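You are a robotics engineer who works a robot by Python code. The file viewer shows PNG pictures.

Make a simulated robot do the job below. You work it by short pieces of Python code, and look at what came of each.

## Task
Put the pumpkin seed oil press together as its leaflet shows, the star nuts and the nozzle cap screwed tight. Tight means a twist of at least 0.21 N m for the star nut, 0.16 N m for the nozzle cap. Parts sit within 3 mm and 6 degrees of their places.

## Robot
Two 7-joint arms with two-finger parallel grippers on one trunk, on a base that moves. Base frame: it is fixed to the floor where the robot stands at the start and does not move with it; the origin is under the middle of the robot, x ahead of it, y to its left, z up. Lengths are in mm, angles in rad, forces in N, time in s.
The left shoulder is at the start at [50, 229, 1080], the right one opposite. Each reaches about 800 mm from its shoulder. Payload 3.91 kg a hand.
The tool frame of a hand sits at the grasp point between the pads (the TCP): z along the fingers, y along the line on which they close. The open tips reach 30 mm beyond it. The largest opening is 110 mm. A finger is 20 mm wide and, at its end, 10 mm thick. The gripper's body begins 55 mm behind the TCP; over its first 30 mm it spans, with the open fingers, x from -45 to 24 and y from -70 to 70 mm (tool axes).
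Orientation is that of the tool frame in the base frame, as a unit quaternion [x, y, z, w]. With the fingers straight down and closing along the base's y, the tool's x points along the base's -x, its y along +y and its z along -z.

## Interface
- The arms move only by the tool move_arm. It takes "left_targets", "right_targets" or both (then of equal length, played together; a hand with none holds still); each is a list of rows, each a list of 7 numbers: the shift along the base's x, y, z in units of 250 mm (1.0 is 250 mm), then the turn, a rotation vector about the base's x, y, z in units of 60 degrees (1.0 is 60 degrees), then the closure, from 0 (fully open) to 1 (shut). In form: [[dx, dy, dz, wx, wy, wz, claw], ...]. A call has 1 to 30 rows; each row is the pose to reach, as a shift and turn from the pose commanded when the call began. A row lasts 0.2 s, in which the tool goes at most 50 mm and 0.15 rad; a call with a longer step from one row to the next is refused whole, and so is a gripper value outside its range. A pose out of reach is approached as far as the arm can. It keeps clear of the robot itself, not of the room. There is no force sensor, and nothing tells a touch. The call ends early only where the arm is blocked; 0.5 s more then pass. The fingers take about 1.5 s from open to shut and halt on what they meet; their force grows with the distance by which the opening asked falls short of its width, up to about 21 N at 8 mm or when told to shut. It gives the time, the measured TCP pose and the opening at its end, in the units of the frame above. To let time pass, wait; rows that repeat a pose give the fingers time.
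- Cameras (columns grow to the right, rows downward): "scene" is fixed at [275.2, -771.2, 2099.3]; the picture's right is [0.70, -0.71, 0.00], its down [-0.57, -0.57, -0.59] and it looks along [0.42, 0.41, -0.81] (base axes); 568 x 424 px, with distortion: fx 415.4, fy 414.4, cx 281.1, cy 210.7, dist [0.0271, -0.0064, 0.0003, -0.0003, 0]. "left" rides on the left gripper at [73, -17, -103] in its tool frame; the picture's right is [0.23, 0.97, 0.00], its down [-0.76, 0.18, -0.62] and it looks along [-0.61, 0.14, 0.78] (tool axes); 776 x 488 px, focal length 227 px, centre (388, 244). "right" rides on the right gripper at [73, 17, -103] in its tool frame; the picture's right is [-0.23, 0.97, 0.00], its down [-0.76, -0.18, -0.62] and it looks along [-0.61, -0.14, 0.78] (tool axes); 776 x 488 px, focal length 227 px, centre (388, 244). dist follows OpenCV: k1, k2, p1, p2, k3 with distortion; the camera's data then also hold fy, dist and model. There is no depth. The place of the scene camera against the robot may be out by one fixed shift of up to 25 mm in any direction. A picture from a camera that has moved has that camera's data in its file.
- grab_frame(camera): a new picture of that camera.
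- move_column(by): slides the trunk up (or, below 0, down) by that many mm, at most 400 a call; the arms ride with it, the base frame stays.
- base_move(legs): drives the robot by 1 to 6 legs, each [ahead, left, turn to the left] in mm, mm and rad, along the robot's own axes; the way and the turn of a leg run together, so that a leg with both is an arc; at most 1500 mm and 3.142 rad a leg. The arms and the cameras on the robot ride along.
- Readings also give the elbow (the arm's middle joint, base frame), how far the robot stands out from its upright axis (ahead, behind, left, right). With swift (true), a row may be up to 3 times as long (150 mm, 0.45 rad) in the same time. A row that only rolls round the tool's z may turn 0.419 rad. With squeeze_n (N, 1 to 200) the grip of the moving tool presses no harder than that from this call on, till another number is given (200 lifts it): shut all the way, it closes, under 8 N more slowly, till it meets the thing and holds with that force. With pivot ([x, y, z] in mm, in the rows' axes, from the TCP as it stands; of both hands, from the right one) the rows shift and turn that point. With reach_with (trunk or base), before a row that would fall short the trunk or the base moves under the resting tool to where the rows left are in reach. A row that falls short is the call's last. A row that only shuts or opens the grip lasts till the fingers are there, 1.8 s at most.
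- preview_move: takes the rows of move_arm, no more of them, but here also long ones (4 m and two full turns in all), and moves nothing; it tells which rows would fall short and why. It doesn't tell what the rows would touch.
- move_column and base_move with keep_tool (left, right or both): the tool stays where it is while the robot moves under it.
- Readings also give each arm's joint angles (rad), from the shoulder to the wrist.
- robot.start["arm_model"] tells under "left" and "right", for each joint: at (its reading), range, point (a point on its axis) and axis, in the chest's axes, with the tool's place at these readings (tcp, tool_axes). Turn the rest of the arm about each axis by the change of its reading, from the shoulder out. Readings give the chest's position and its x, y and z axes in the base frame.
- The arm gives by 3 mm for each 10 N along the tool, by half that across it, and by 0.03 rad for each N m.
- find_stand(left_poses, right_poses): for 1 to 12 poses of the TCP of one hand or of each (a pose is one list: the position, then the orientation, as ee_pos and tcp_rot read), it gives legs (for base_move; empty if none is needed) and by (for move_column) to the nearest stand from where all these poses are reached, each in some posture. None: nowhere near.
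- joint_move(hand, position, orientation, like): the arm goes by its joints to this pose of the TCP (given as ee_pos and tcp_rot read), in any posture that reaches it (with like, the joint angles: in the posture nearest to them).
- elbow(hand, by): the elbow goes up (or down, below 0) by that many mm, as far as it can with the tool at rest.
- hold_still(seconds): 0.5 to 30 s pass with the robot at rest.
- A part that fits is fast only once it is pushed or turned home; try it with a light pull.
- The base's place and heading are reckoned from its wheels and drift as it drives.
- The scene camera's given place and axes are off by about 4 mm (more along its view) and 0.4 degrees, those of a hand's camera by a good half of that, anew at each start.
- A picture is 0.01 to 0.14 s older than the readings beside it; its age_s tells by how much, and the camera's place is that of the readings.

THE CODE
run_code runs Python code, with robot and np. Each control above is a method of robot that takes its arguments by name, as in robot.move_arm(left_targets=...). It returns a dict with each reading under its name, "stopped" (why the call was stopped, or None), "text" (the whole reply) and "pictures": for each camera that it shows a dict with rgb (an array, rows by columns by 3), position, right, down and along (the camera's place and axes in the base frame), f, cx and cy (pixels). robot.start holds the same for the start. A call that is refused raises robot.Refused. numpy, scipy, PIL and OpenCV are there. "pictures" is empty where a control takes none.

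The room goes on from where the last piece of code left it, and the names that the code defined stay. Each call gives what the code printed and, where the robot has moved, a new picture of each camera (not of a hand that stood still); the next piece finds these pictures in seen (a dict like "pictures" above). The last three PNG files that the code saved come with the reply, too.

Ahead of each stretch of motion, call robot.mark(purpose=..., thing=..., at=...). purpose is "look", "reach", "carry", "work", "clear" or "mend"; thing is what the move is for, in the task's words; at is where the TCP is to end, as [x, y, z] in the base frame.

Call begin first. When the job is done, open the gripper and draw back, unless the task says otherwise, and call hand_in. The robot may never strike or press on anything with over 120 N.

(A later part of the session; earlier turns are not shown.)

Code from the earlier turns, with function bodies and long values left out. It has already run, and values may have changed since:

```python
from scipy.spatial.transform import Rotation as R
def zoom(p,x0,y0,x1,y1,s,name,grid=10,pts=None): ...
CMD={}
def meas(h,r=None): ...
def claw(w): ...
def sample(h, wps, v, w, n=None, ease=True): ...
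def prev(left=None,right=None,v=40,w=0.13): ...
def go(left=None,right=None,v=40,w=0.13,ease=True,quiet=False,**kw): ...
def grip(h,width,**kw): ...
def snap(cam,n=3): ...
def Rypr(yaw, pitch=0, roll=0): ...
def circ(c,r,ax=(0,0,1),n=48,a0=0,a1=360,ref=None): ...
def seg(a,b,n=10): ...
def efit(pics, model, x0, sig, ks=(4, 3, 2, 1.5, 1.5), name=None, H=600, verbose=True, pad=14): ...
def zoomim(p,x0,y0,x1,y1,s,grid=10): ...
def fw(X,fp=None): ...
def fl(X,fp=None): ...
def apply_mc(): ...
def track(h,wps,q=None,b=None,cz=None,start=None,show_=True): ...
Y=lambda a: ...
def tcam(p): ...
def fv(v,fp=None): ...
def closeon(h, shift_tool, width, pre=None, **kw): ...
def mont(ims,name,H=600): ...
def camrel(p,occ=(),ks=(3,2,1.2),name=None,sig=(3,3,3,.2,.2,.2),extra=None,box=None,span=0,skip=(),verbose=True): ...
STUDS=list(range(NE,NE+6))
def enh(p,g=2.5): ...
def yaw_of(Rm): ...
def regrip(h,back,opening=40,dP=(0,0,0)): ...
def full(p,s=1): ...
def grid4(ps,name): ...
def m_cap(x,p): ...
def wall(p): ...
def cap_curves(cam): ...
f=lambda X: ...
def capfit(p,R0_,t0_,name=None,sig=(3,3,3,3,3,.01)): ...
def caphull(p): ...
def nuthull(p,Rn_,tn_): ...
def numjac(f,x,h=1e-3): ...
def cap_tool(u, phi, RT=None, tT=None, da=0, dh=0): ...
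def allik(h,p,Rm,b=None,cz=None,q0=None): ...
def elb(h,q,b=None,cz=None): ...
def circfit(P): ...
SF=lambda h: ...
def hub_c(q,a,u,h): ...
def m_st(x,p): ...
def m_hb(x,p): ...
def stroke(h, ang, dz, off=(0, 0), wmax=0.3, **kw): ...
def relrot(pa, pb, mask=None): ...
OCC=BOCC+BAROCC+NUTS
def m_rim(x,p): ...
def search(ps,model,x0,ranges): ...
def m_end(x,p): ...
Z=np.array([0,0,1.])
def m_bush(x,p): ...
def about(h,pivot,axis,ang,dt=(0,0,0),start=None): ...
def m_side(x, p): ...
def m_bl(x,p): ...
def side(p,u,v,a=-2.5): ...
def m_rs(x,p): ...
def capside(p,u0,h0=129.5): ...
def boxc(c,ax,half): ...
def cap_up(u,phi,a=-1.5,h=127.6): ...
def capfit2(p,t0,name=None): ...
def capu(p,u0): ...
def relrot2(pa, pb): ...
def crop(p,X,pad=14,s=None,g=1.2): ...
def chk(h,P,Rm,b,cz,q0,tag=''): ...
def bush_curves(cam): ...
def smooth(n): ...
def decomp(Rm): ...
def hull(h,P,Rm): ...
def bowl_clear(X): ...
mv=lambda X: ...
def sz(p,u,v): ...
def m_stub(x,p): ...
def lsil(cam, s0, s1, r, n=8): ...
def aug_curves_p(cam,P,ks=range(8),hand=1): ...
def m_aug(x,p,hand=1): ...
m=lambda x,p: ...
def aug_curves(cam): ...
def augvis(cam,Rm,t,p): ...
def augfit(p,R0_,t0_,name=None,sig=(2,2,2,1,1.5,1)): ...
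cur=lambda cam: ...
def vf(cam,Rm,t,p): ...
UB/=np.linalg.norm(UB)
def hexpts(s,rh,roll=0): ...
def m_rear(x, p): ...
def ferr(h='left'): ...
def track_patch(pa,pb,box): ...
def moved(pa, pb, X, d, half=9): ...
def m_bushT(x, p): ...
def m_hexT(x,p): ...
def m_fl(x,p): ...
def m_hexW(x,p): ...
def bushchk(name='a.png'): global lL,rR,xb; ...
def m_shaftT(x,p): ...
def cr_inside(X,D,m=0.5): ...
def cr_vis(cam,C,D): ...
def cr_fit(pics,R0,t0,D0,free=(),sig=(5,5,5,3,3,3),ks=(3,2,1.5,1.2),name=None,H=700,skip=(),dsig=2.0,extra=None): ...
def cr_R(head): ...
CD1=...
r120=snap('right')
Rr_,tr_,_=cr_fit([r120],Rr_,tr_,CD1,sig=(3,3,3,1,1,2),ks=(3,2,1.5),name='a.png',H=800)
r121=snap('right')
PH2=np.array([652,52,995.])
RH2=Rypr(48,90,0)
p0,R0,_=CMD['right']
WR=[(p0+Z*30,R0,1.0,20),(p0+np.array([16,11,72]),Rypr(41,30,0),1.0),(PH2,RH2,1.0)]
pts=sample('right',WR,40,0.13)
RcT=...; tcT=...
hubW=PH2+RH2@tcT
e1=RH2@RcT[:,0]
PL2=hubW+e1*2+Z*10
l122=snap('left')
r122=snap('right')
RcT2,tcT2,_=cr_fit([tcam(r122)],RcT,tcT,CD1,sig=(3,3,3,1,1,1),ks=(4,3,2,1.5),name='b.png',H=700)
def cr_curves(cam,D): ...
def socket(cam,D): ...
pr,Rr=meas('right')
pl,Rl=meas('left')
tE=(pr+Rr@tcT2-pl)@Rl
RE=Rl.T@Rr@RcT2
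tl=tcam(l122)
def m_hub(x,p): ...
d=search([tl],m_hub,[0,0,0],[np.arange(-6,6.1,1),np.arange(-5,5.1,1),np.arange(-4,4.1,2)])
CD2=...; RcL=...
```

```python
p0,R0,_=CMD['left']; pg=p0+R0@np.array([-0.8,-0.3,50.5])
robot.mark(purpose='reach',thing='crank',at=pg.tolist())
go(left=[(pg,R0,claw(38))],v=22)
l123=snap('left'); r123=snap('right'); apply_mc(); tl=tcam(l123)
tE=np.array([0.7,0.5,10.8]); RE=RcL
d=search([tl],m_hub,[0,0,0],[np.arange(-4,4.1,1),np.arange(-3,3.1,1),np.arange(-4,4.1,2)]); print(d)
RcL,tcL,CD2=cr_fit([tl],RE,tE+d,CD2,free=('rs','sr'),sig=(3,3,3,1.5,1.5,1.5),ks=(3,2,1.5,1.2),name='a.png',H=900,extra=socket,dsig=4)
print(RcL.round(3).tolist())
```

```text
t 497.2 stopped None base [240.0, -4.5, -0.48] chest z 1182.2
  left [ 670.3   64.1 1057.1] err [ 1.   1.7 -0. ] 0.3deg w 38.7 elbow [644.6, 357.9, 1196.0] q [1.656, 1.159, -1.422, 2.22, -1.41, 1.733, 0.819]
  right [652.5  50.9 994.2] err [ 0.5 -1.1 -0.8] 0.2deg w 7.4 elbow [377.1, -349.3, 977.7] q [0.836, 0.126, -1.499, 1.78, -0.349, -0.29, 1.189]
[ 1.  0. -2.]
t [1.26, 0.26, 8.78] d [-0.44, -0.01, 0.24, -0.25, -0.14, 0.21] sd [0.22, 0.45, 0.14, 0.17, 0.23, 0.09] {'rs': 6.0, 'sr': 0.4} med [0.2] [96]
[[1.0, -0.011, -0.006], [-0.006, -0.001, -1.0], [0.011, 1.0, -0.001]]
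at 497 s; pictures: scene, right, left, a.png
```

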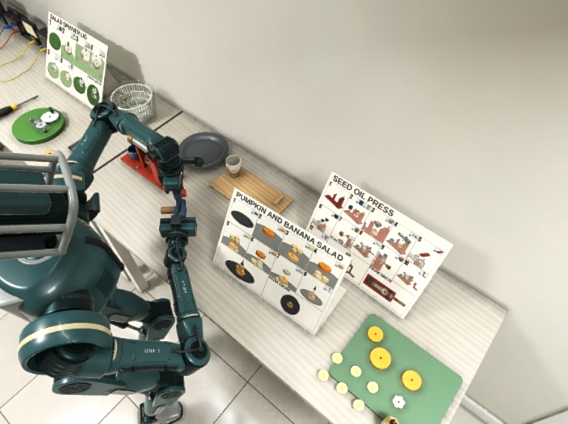

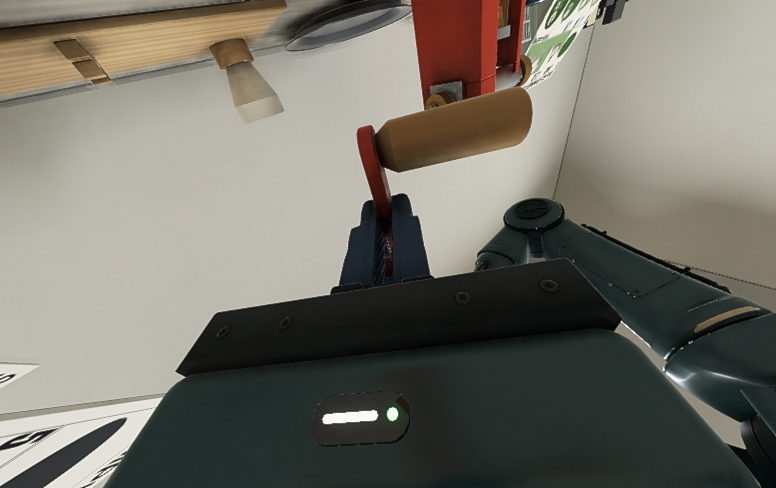

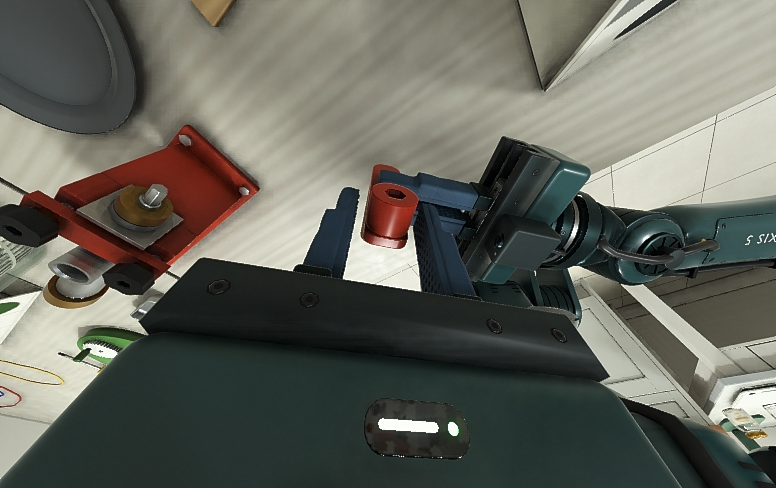

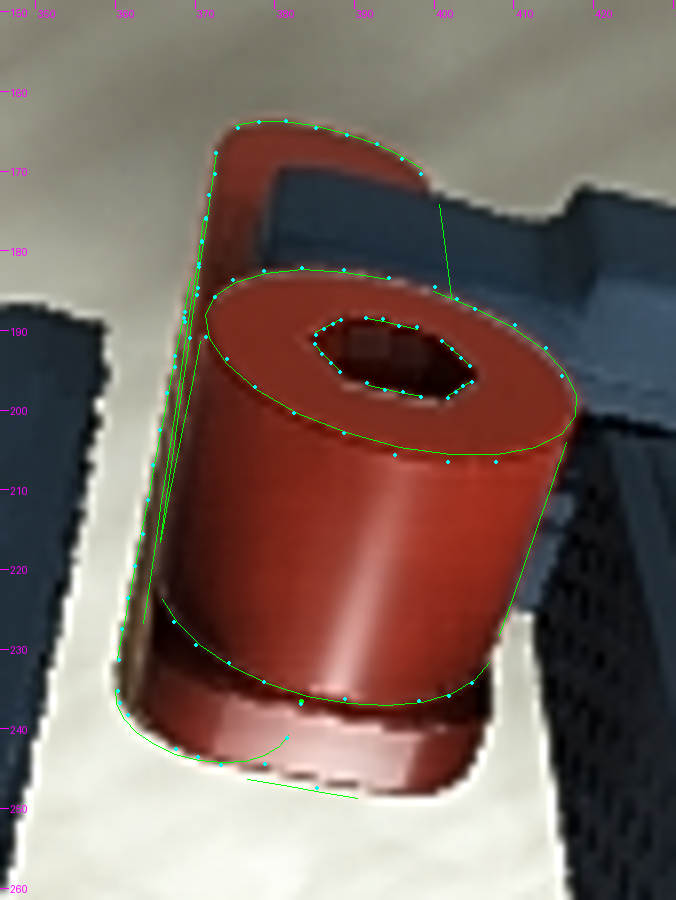

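```python
r=grip('left',0)
if 22<r['left_width']<29:
    robot.mark(purpose='clear',thing='crank',at=CMD['right'][0].tolist())
    grip('right',50)
l124=snap('left'); r124=snap('right'); apply_mc(); tl=tcam(l124)
RcL,tcL,CD2=cr_fit([tl],RcL,tcL,CD2,free=('rs','sr'),sig=(3,3,3,1.5,1.5,1.5),ks=(3,2,1.5,1.2),name='a.png',H=900,extra=socket,dsig=4)
print(RcL.round(3).tolist())
pr,Rr=meas('right'); pl,Rl=meas('left')
Rw_,tw_,_=cr_fit([r124],Rl@RcL,pl+Rl@tcL,CD2,sig=(4,4,4,1.5,1.5,1.5),ks=(6,4,3,2,1.5,1.2),name='b.png',H=900)
print(Rw_.round(3).tolist(),(Rl.T@Rw_).round(3).tolist(),(tw_-pl)@Rl)
```

```text
t 497.8 stopped None base [240.0, -4.5, -0.48] chest z 1182.2
  left [ 670.5   64.1 1057.1] err [ 1.2  1.7 -0. ] 0.3deg w 26.6 elbow [644.6, 357.9, 1196.0] q [1.656, 1.159, -1.422, 2.22, -1.41, 1.733, 0.819]
  right [652.5  50.8 994.1] err [ 0.5 -1.2 -0.9] 0.2deg w 7.4 elbow [377.1, -349.3, 977.7] q [0.836, 0.126, -1.499, 1.78, -0.349, -0.29, 1.189]
t 498.8 stopped None base [240.0, -4.5, -0.48] chest z 1182.2
  left [ 670.4   64.1 1056.8] err [ 1.1  1.7 -0.3] 0.3deg w 26.6 elbow [644.6, 357.9, 1196.0] q [1.656, 1.159, -1.422, 2.22, -1.41, 1.733, 0.819]
  right [652.6  50.8 994.4] err [ 0.6 -1.2 -0.6] 0.2deg w 50.4 elbow [377.1, -349.3, 977.7] q [0.838, 0.126, -1.499, 1.78, -0.351, -0.291, 1.185]
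t [0.73, 0.3, 9.95] d [-0.51, 1.17, -0.04, -0.04, 0.9, 0.02] sd [0.23, 0.48, 0.18, 0.19, 0.35, 0.1] {'rs': 6.1, 'sr': 0.6} med [0.17] [76]
[[1.0, -0.011, 0.01], [0.01, -0.0, -1.0], [0.011, 1.0, -0.0]]
t [668.64, 61.81, 1045.66] d [-0.47, 1.19, -2.63, -0.5, 0.1, -0.23] sd [0.1, 0.09, 0.26, 0.27, 0.27, 0.08] {} med [0.17] [87]
[[0.734, -0.008, 0.679], [-0.679, 0.002, 0.734], [-0.007, -1.0, -0.004]] [[1.0, -0.007, 0.011], [0.011, 0.008, -1.0], [0.007, 1.0, 0.008]] [ 0.2  2.9 11.1]
at 499 s; pictures: scene, right, left, a.png, b.png
```

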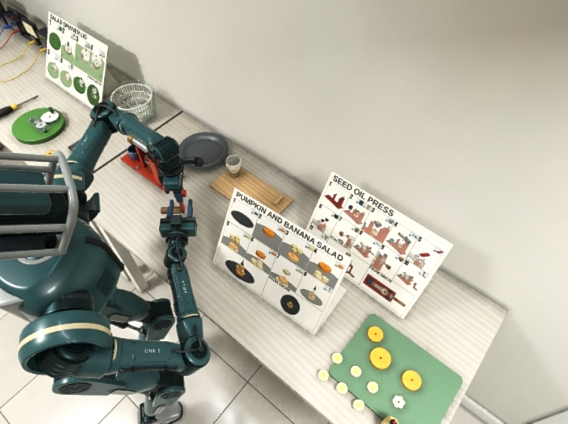

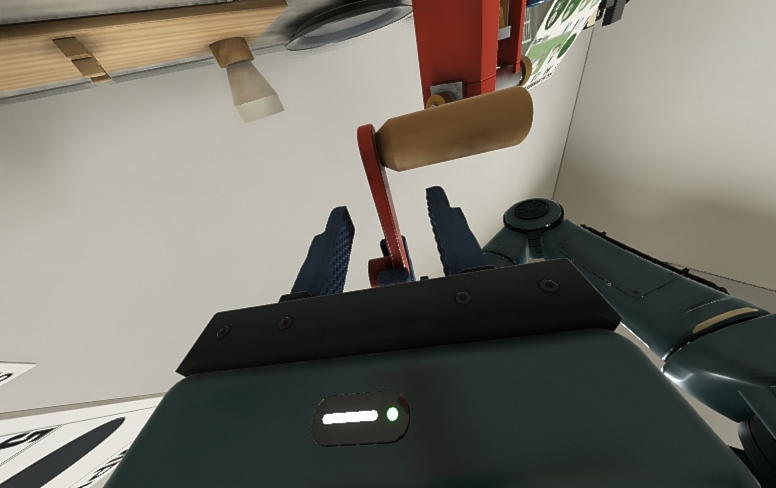

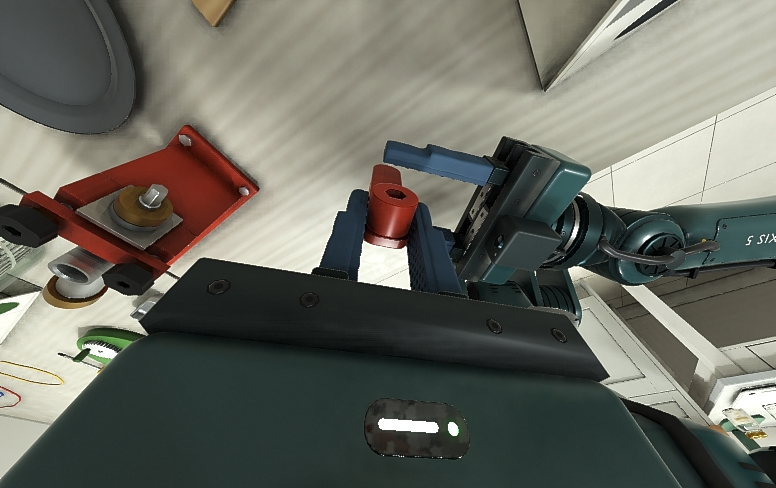

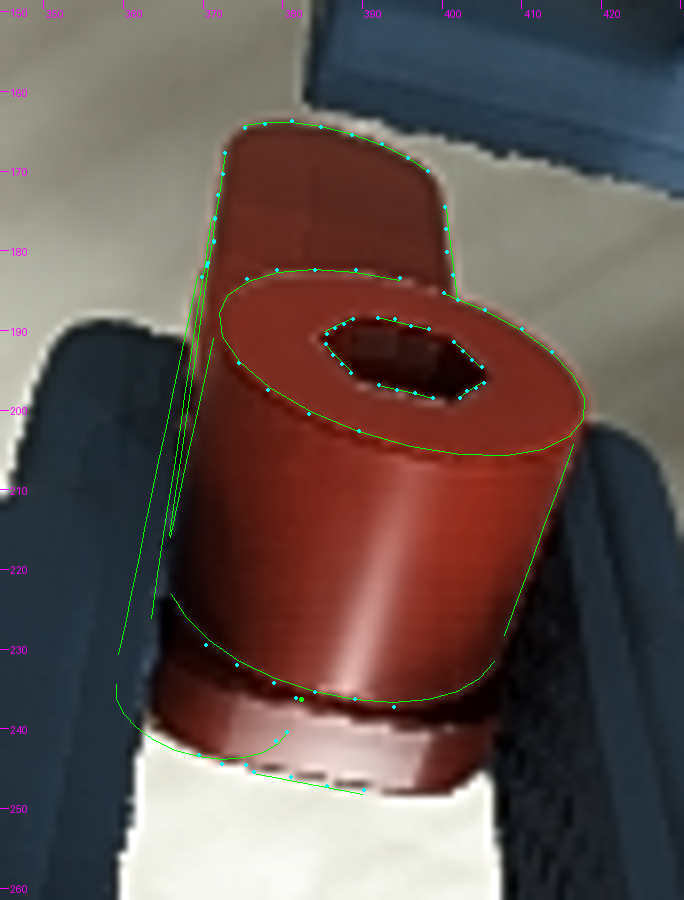

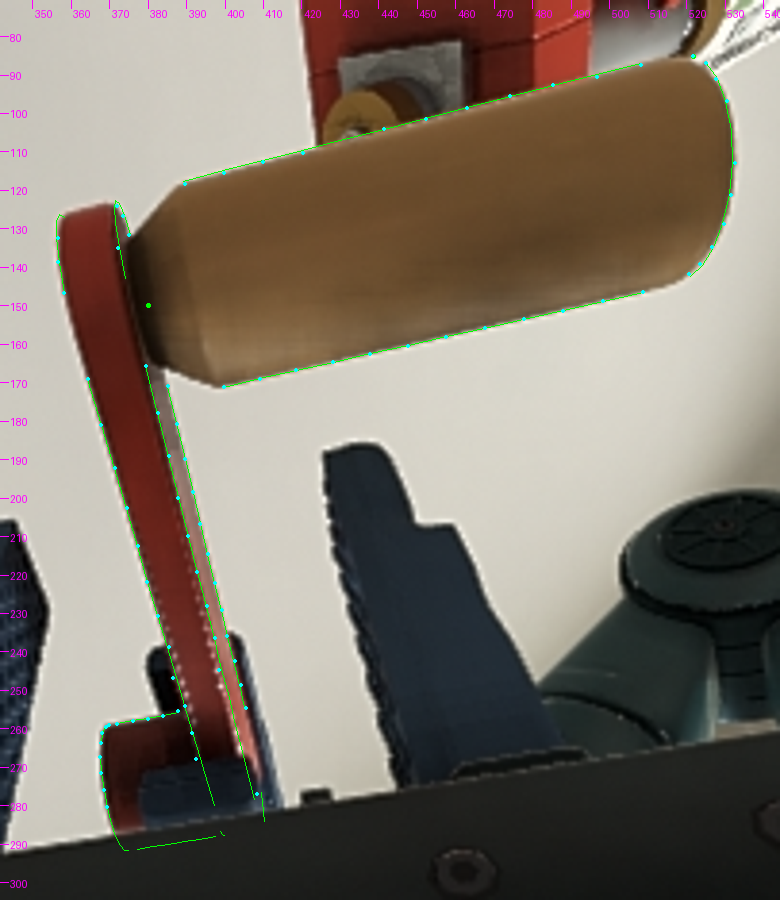

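```python
def Rdes(head=96.2,pitch=0.3,roll=0):
    e1=np.array([np.cos(np.radians(head)),np.sin(np.radians(head)),np.tan(np.radians(pitch))]); e1/=np.linalg.norm(e1)
    e2=-Z+e1*(Z@e1); e2/=np.linalg.norm(e2); M=np.array([e1,e2,np.cross(e1,e2)]).T
    return R.from_rotvec(e1*np.radians(roll)).as_matrix()@M
RcL2=R.from_matrix(RcL); RcL2=(RcL2*R.from_rotvec([0,0,np.radians(-0.1)])).as_matrix()
RI=Rdes()@RcL2.T; print(decomp(RI),yaw_of(RI))
PI0=fw([1.5,-95.5,139.5])
p0,R0,_=CMD['left']
W=[(p0+np.array([25,28,-3]),Y(143),1.0),(fw([-18,-165,160]),Y(210),1.0),(fw([-1,-122,141]),Y(268),1.0),(fw([1.7,-110,139.5]),RI,1.0),(PI0,RI,1.0,12)]
q=track('left',W)
r=prev(left=W)
if 'short' not in r['text']:
    robot.mark(purpose='carry',thing='crank',at=PI0.tolist())
    go(left=W)
    l125=snap('left'); r125=snap('right'); apply_mc()
    mont([zoomim(enh(l125,1.2),350,110,450,260,6),zoomim(enh(r125,1.3),370,0,480,150,6)],'a.png',900)
```

```text
(np.float64(95.19598444413127), np.float64(0.8342391973953084), np.float64(178.44290311784656)) -83.24675368811847
left [ 694.3   90.4 1054.1] [1.64, 1.25, -1.43, 2.16, -1.43, 1.73, 0.76] err 0.0 elbow [ 625.   378.5 1193.3]
left [ 745.8  134.3 1014.3] [1.57, 1.35, -1.5, 2.02, -1.54, 1.64, 1.67] err 0.0 elbow [ 605.4  399.5 1183.7]
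left [758.4 178.8 995.3] [1.54, 1.46, -1.53, 1.98, -1.57, 1.58, 2.54] err 0.0 elbow [ 580.4  421.1 1181.3]
left [759.9 191.  993.8] [1.54, 1.48, -1.53, 1.97, -1.58, 1.59, 2.66] err 0.0 elbow [ 575.   425.1 1181.3]
left [758.3 205.4 993.8] [1.54, 1.52, -1.53, 1.98, -1.58, 1.59, 2.63] err 0.0 elbow [ 564.7  432.5 1181.7]
23 rows: every row is in reach
t 503.9 stopped None base [240.0, -4.5, -0.48] chest z 1182.2
  left [758.2 206.7 993.9] err [-0.1  1.3  0.1] 0.2deg w 26.6 elbow [568.3, 434.2, 1179.4] q [1.429, 1.515, -1.417, 1.981, -1.58, 1.602, 2.63]
  right [652.6  50.8 994.3] err [ 0.6 -1.2 -0.7] 0.1deg w 50.4 elbow [377.1, -349.3, 977.7] q [0.838, 0.126, -1.499, 1.78, -0.351, -0.291, 1.185]
at 504 s; pictures: scene, right, left, a.png
```

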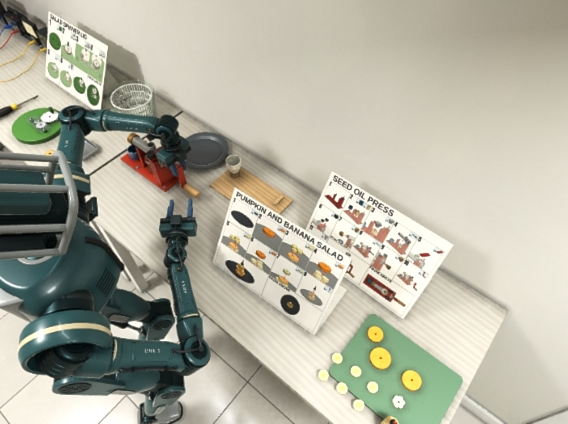

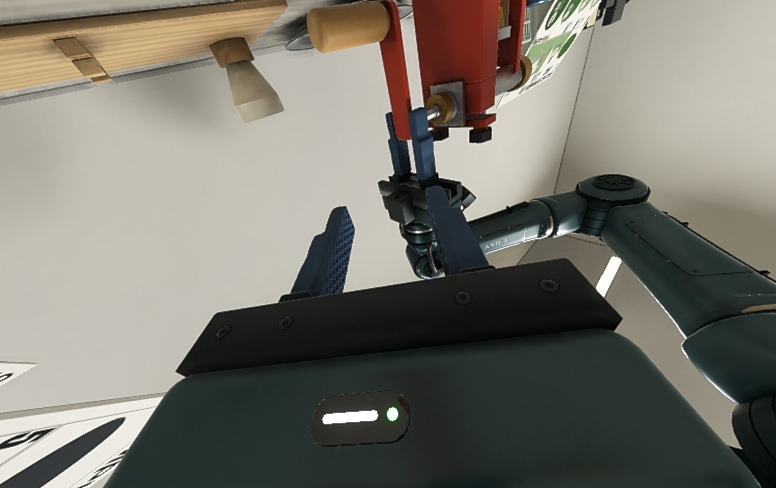

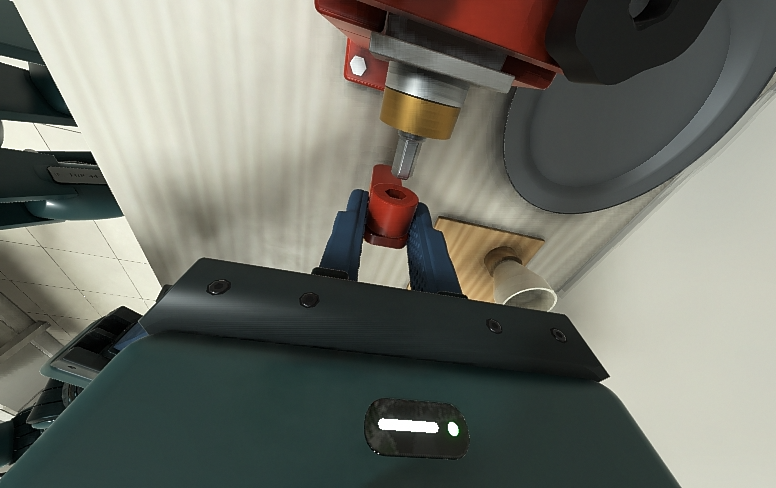

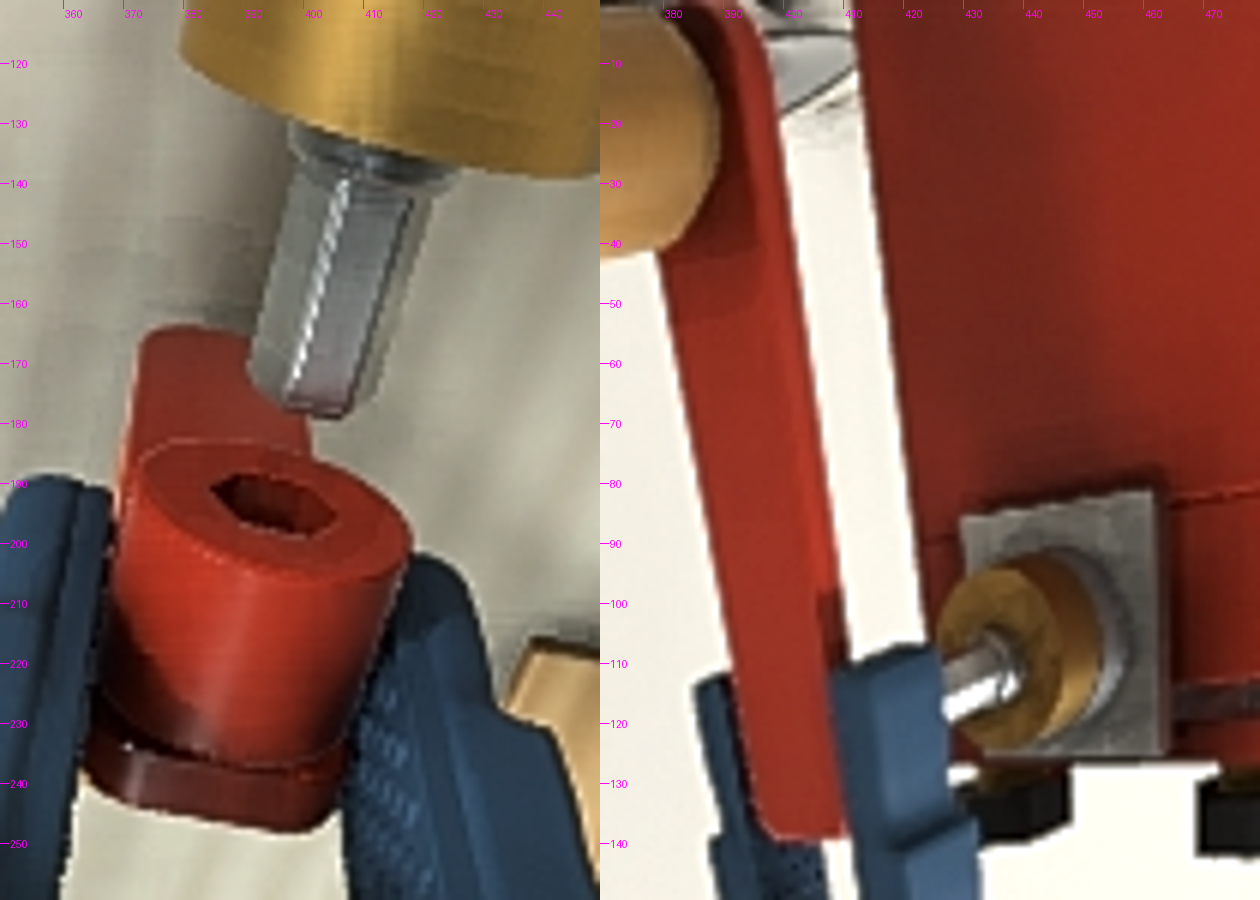

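```python
def aug_end(cam,rb=17.0,hexonly=False):
    # local x toward the barrel, z up, origin at the hex's end
    H0=hexpts(3,5.77); H1=hexpts(16,5.77); X=(1,0,0); up=(0,0,1); E=hexpts(0,5.0)
    out=[seg(H0[i],H1[i],8) for i in (0,1,4,5)]+[seg(E[5]*.8+E[6]*.2,E[5]*.2+E[6]*.8,4)]
    if not hexonly: out+=[circ([24.6,0,0],rb,X,n=16,a0=-70,a1=70,ref=up),circ([36.6,0,0],rb,X,n=16,a0=-70,a1=70,ref=up)]+lsil(cam,25.5,42,rb,8)
    return out
def m_augT(x,p,rb=17.0):
    ex,ey,ez,yaw,pit,roll=x[:6]
    Rm=np.diag([1,-1,-1.])@R.from_euler('xyz',[roll,pit,yaw],degrees=True).as_matrix(); t=np.array([ex,ey,ez]); cam=(p['position']-t)@Rm
    C=aug_end(cam,rb)
    if len(x)>6: C=C[:5]+[c+[x[6],0,0] for c in C[5:]]
    return [c@Rm.T+t for c in C]
tl=tcam(l125)
RcL5,tcL5,_=cr_fit([tl],RcL,tcL,CD2,sig=(3,3,3,1.5,1.5,1.5),ks=(2,1.5,1.2),extra=socket,skip=(9,10,11,12,13)); print(RcL5.round(3).tolist(),'mouth',tcL5+RcL5[:,0]*CD2['Lh'])
x0=search([tl],m_augT,[28,0.5,10,0,0,0],[np.arange(-3,3.1,1),np.arange(-3,3.1,.5),np.arange(-3,3.1,1)]); print(x0)
xa=efit([tl],m_augT,list(x0)+[0],[3,3,3,1.5,1,4,1],ks=(3,2,1.5,1.2),name='a.png',H=900)
xa2=efit([tl],lambda x,p:m_augT(x,p,16.86),list(x0)+[0],[3,3,3,1.5,1,4,1],ks=(3,2,1.5,1.2))
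# right picture
def m_bf(x,p):
    a,u,h=x; c=fw([a,u,h]); return [circ(c,17,UB,n=30,a0=-10,a1=-200,ref=Z),circ(c+UB*12,17,UB,n=16,a0=-20,a1=-160,ref=Z)]
xr=search([r125],m_bf,[1,-42,128],[np.arange(-4,4.1,1),[0],np.arange(-4,4.1,1)])
xr=efit([r125],m_bf,xr,[4,.3,4],ks=(2,1.5,1.2),name='b.png')
pl,Rl=meas('left')
Rw_,tw_,_=cr_fit([r125],Rl@RcL5,pl+Rl@tcL5,CD2,sig=(3,3,3,1,1,1),ks=(4,3,2,1.5,1.2),name='c.png',H=900,skip=(0,1,2,7))
print('crank origin',fl(tw_),'e1',Rw_[:,0].round(4).tolist(),np.degrees(np.arctan2(Rw_[1,0],Rw_[0,0])),'e2',(Rw_[:,1]@np.array([fv([1,0,0]),fv([0,1,0]),Z]).T).round(4).tolist(),'from left',fl(pl+Rl@tcL5))
```

```text
t [0.46, 1.0, 10.13] d [-0.26, 0.19, -0.7, 0.3, -1.5, 0.77] sd [0.34, 0.79, 0.25, 0.23, 0.59, 0.43] {} med [0.17] [58]
[[1.0, -0.025, -0.016], [-0.017, -0.006, -1.0], [0.024, 1.0, -0.006]] mouth [20.5  0.7 10.6]
[30.  1. 12.  0.  0.  0.]
fit [30.41, 0.95, 11.64, 0.2, 0.65, 2.99, -0.57] sd [0.23, 0.11, 0.48, 0.16, 0.54, 1.0, 0.26] med px [0.24] [72]
fit [30.75, 0.82, 10.75, 0.27, 0.37, 3.03, -0.8] sd [0.22, 0.1, 0.45, 0.16, 0.54, 0.99, 0.25] med px [0.25] [75]
fit [1.76, -41.98, 125.8] sd [0.27, 0.3, 0.17] med px [0.17] [42]
t [758.8, 205.34, 982.28] d [-2.03, 1.52, 0.57, 0.02, -0.55, -1.01] sd [0.4, 0.17, 0.53, 0.41, 0.39, 0.21] {} med [0.35] [71]
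crank origin [  2.  -95.6 128. ] e1 [-0.1417, 0.9899, 0.0103] 98.14625323366894 e2 [-0.0084, 0.01, -0.9999] from left [  2.5 -93.6 129.5]
at 504 s; pictures: a.png, b.png, c.png
```

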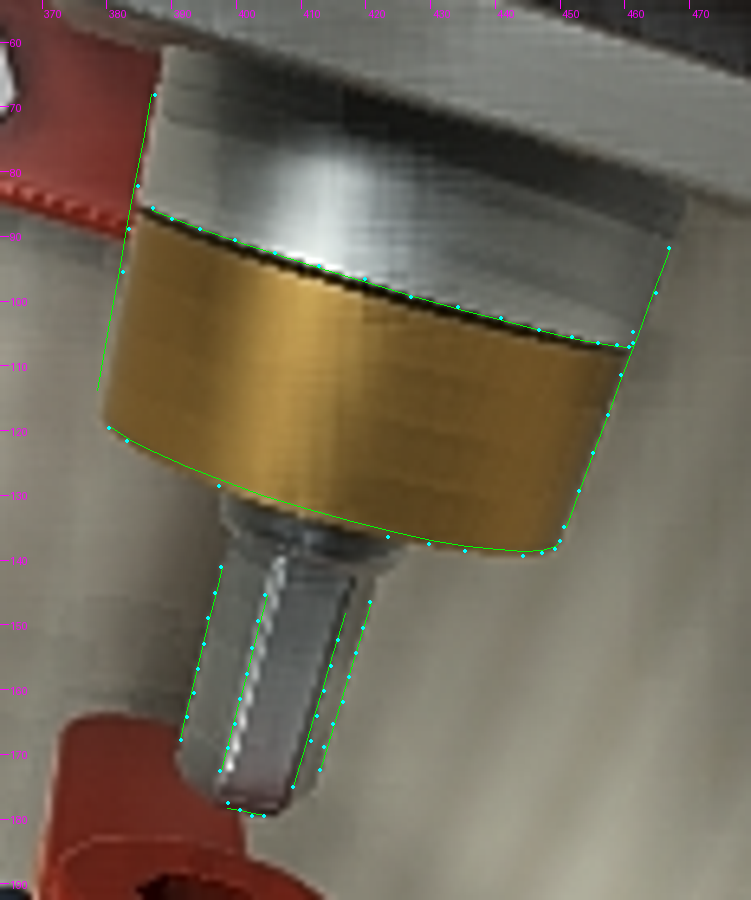

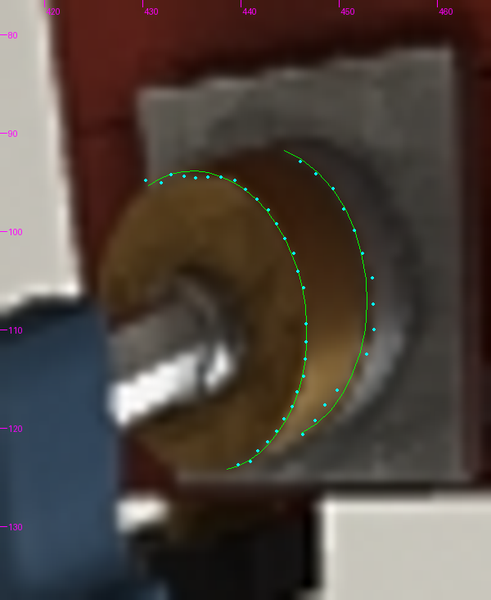

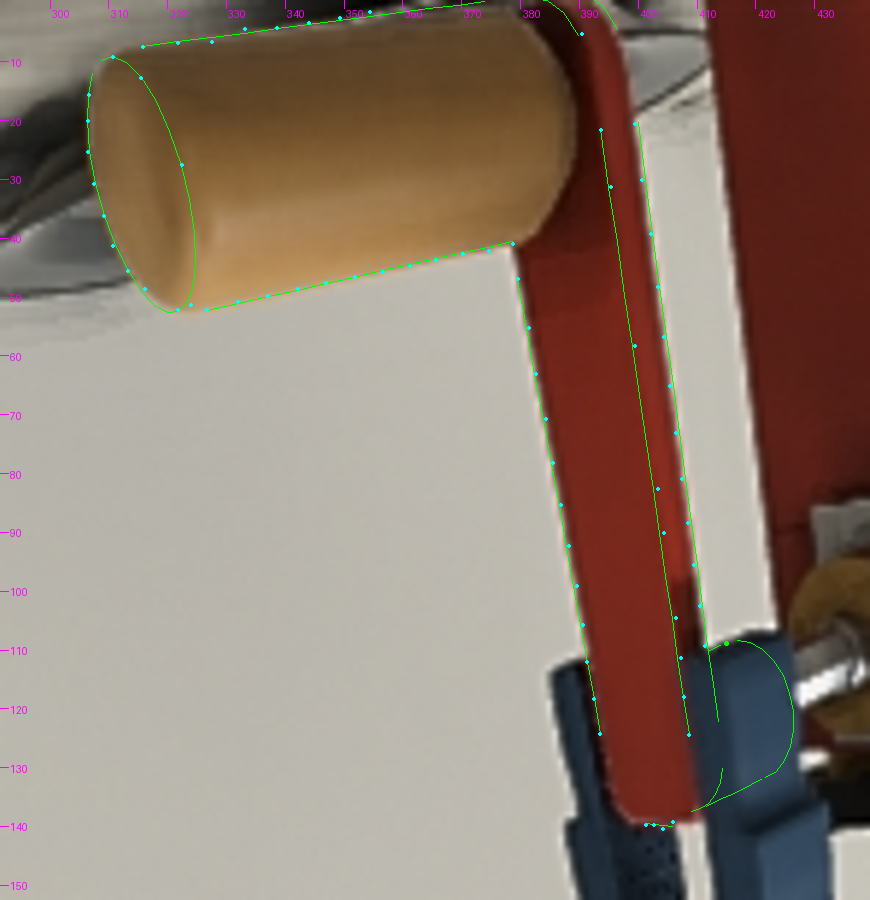

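```python
p0,R0,_=CMD['left']; hubp=p0+R0@tcL5
Rr1=R.from_rotvec(UB*np.radians(1.2)).as_matrix(); R1=Rr1@R0
p1=hubp+Rr1@(p0-hubp)+fv([0.3,0,-1.0])+UB*8.5
robot.mark(purpose='carry',thing='crank',at=(p1+UB*19.5).tolist())
go(left=[(p1,R1,1.0,4)])
def crchk(name='a.png',x0=None):
    global lL,rR,xa,RcL5,tcL5
    lL=snap('left'); rR=snap('right'); apply_mc(); tl=tcam(lL)
    RcL5,tcL5,_=cr_fit([tl],RcL5,tcL5,CD2,sig=(1,1,1,1,1,1),ks=(1.5,1.2),extra=socket if x0[0]>21 else None,skip=(9,10,11,12,13)); print(RcL5.round(3).tolist(),'mouth',tcL5+RcL5[:,0]*CD2['Lh'])
    def mm(x,p):
        C=m_augT(x,p); return C if x0[0]>19 else C[5:]
    xs=search([tl],mm,list(x0),[np.arange(-3,3.1,1),np.arange(-1,1.1,.5),np.arange(-1,1.1,1)])
    xa=efit([tl],mm,list(xs),[3,3,3,1.5,1,4,0.3],ks=(2,1.5,1.2))
    print('ferr',ferr(),'tcp',fl(meas('left')[0]))
    mont([zoomim(enh(lL,1.2),350,110,460,260,6),zoomim(enh(rR,1.3),380,60,480,160,6)],name,900)
crchk(x0=[22,0.6,10.6,0.2,0.5,2,-0.6]); l126,r126=lL,rR
```

```text
t 505.0 stopped None base [240.0, -4.5, -0.48] chest z 1182.2
  left [758.8 215.3 993.2] err [1.  1.4 0.3] 0.3deg w 26.6 elbow [561.3, 436.2, 1181.1] q [1.424, 1.531, -1.417, 1.965, -1.566, 1.604, 2.597]
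  right [652.6  50.8 994.3] err [ 0.6 -1.2 -0.7] 0.1deg w 50.4 elbow [377.1, -349.3, 977.7] q [0.838, 0.126, -1.499, 1.78, -0.351, -0.291, 1.185]
t [0.51, 1.0, 10.17] d [0.05, 0.04, 0.0, -0.05, -0.04, -0.45] sd [0.26, 0.58, 0.21, 0.21, 0.51, 0.42] {} med [0.11] [49]
[[1.0, -0.017, -0.017], [-0.017, -0.005, -1.0], [0.017, 1.0, -0.005]] mouth [20.6  0.7 10.5]
fit [22.23, 0.37, 10.58, 0.0, 0.72, 3.88, -0.75] sd [0.21, 0.1, 0.4, 0.17, 0.52, 1.1, 0.21] med px [0.11] [71]
ferr [1.1 1.3 0.3] tcp [  3.  -85.7 138.9]
at 505 s; pictures: scene, left, a.png
```

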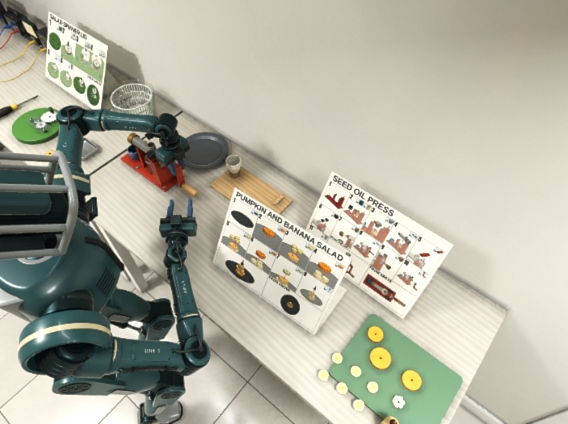

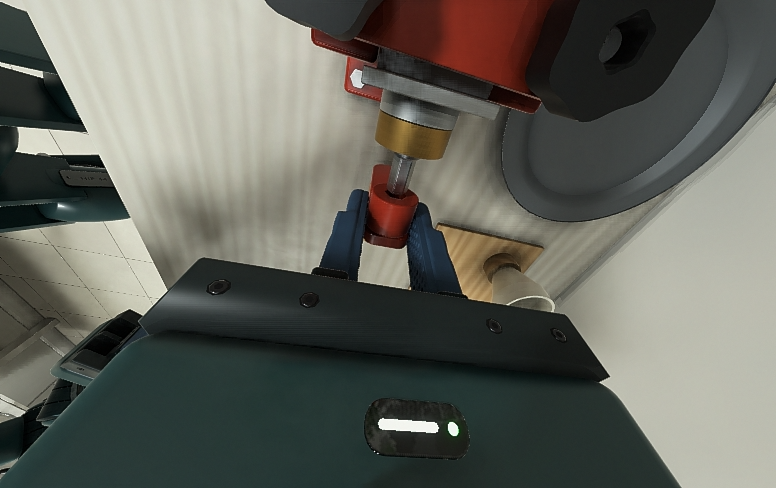

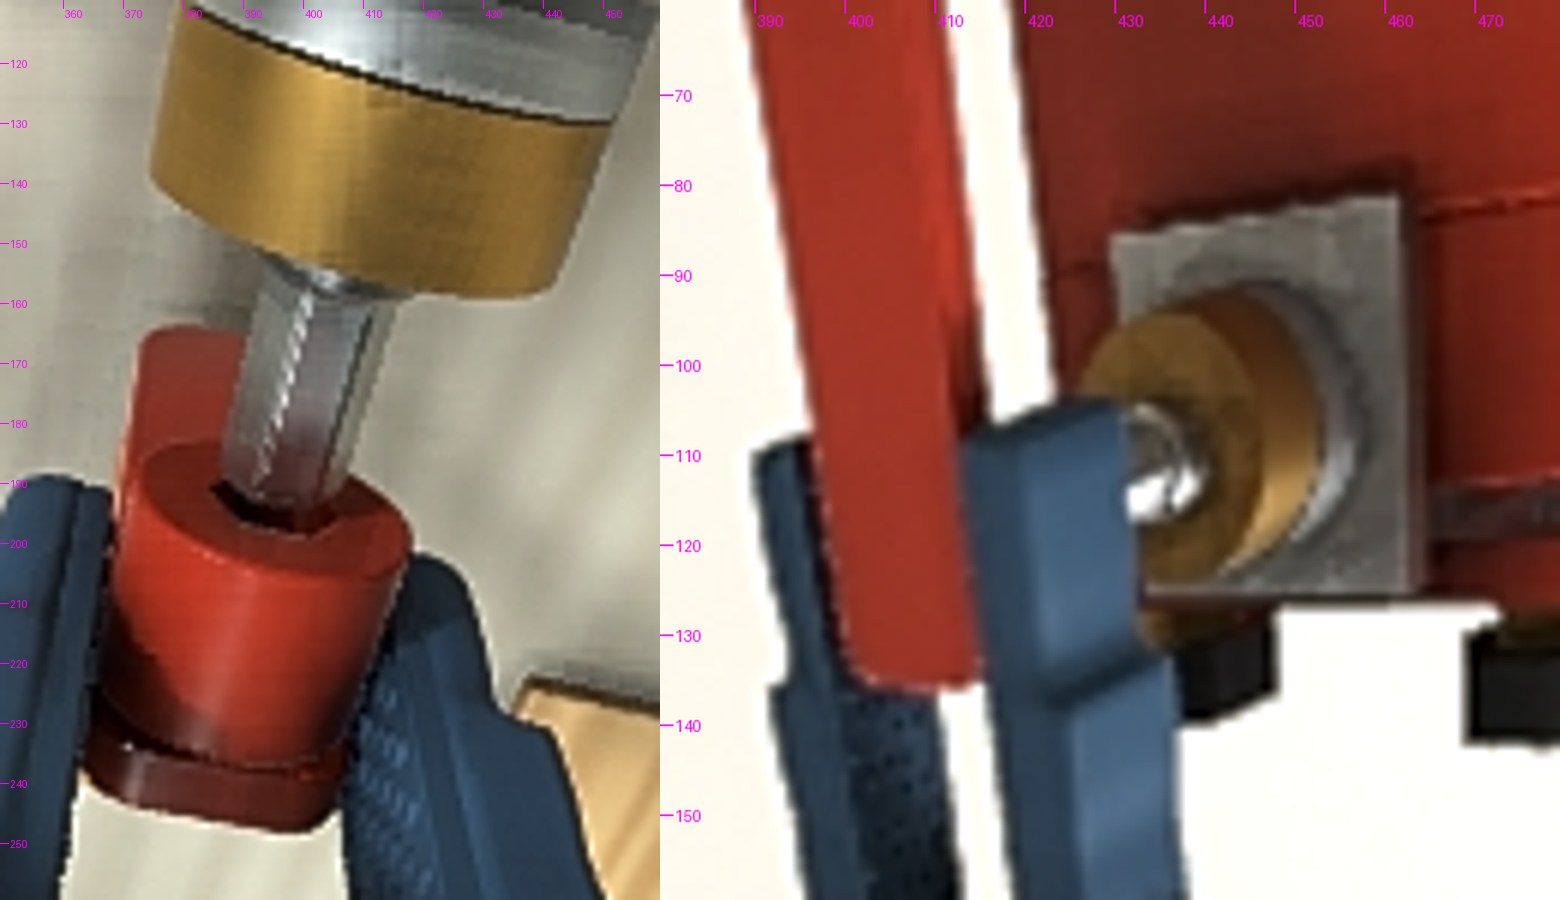

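```python
p0,R0,_=CMD['left']; p1=p0+fv([-0.2,0,0])+UB*4.8
go(left=[(p1,R0,1.0,1.6)])
crchk(x0=[17.5,0.6,10.6,0.1,0.6,3,-0.7]); l127,r127=lL,rR
```

```text
t 506.5 stopped None base [240.0, -4.6, -0.48] chest z 1182.2
  left [758.2 217.6 994.3] err [ 1.1 -1.1  1.4] 0.4deg w 26.6 elbow [559.9, 438.0, 1182.5] q [1.422, 1.546, -1.415, 1.97, -1.56, 1.599, 2.587]
  right [652.9  50.4 994.2] err [ 0.9 -1.6 -0.8] 0.1deg w 50.4 elbow [377.1, -349.3, 977.7] q [0.838, 0.126, -1.499, 1.78, -0.351, -0.291, 1.185]
t [0.47, 1.05, 10.3] d [-0.03, 0.13, -0.05, 0.09, 0.28, -0.32] sd [0.28, 0.59, 0.26, 0.24, 0.64, 0.48] {} med [0.17] [29]
[[1.0, -0.011, -0.012], [-0.012, -0.006, -1.0], [0.011, 1.0, -0.007]] mouth [20.5  0.8 10.5]
fit [18.64, 1.2, 10.67, 0.23, 1.14, 3.39, -0.7] sd [0.36, 0.19, 0.49, 0.29, 0.63, 3.75, 0.3] med px [0.29] [46]
ferr [ 1.  -1.2  1.4] tcp [  2.6 -83.4 140. ]
at 506 s; pictures: scene, right, left, a.png
```

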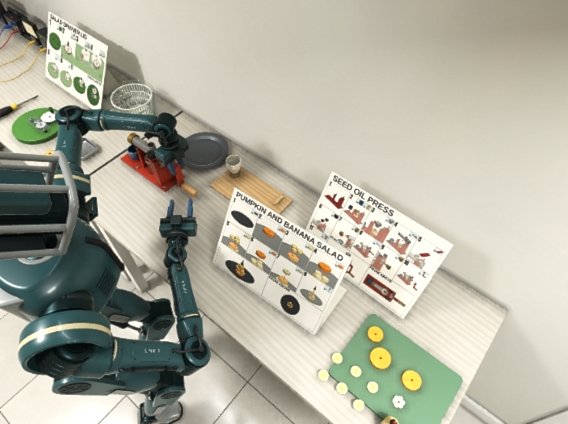

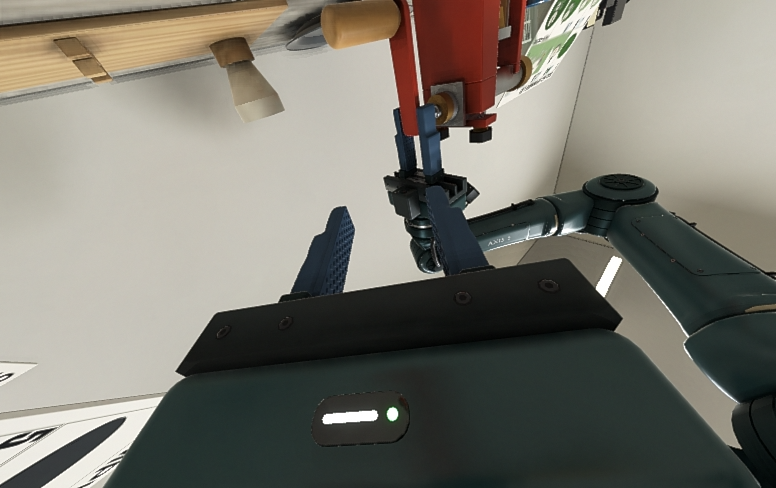

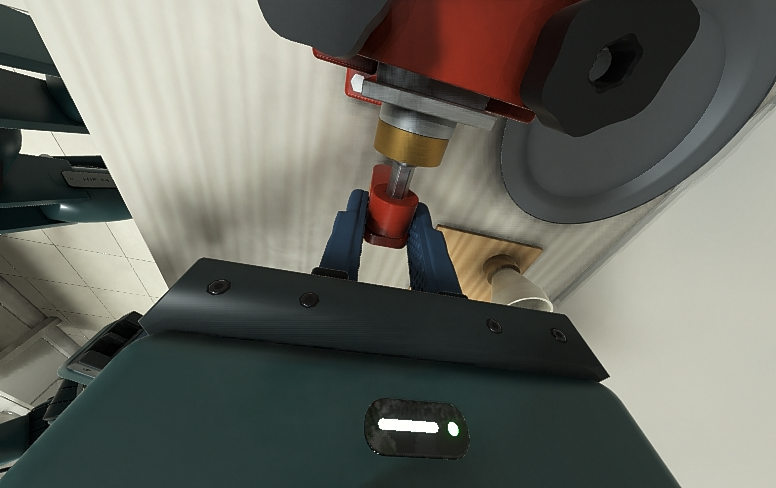

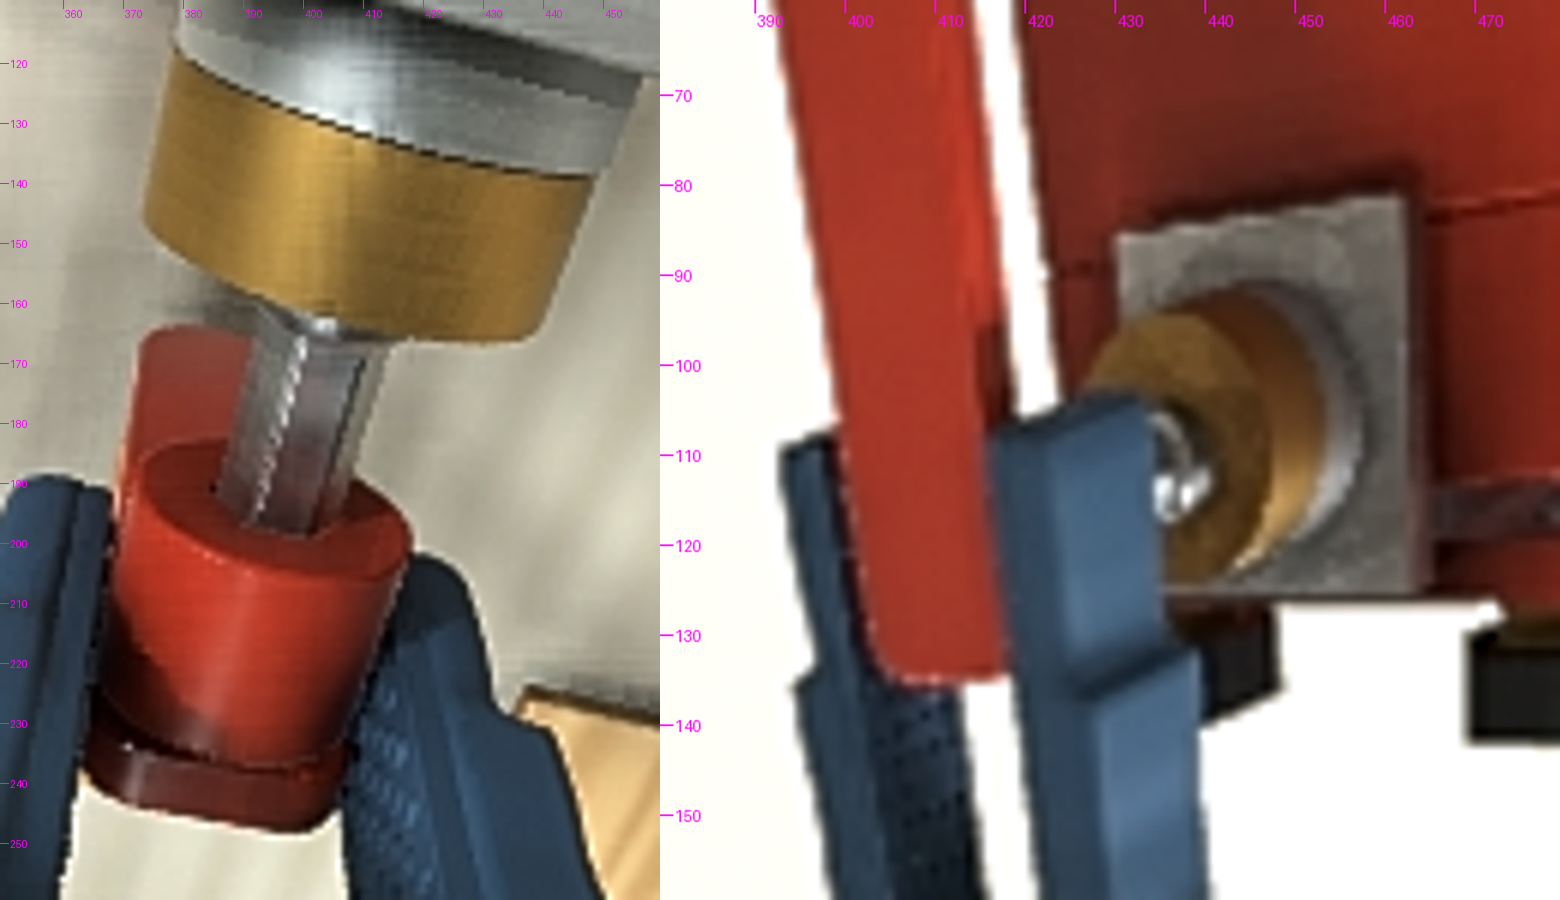

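```python
mont([zoomim(enh(p,1.6),378,150,420,208,15) for p in (l125,l126,l127)],'a.png',900)
for nm,bx in (('arm top',(398,128,418,142)),('finger tip',(414,100,434,112)),('plate corner',(455,76,468,90)),('bush',(436,90,452,104)),('nut',(466,128,494,146)),('handle',(315,5,340,52)),('step',(432,104,442,118))): print(nm,track_patch(r125,r126,bx).round(2).tolist(),track_patch(r126,r127,bx).round(2).tolist())
for p in (l126,l127):
    q=camrel(p,occ=OCC,span=2,skip=STUDS); print(fl(q['position']),fl(p['position']))
mont([zoomim(enh(p,1.3),420,85,465,130,14) for p in (r125,r126,r127)],'b.png',900)
```

```text
arm top [4.130000114440918, -3.5] [2.759999990463257, -0.8100000023841858]
finger tip [-0.4000000059604645, -2.0299999713897705] [2.2200000286102295, -0.550000011920929]
plate corner [-0.05000000074505806, -0.03999999910593033] [0.4099999964237213, -0.019999999552965164]
bush [-0.09000000357627869, 0.05999999865889549] [0.5099999904632568, 0.09000000357627869]
nut [-0.03999999910593033, -0.05999999865889549] [0.18000000715255737, -0.10000000149011612]
handle [8.640000343322754, -4.179999828338623] [4.389999866485596, -1.3300000429153442]
step [-0.019999999552965164, -0.05000000074505806] [0.9599999785423279, 0.20000000298023224]
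camrel shift [-0.1 -1.5  0.5] rot [-0.14, -0.15, 0.12] sd [0.87, 1.43, 1.58] med 0.16 n 28
[-13.4 -16.4 242.3] [-13.2 -14.9 241.9]
camrel shift [ 0.1 -0.4  1. ] rot [-0.15, -0.13, 0.12] sd [0.46, 1.66, 2.04] med 0.18 n 23
[-14.1 -12.6 243.2] [-14.2 -12.2 242.2]
at 506 s; pictures: a.png, b.png
```

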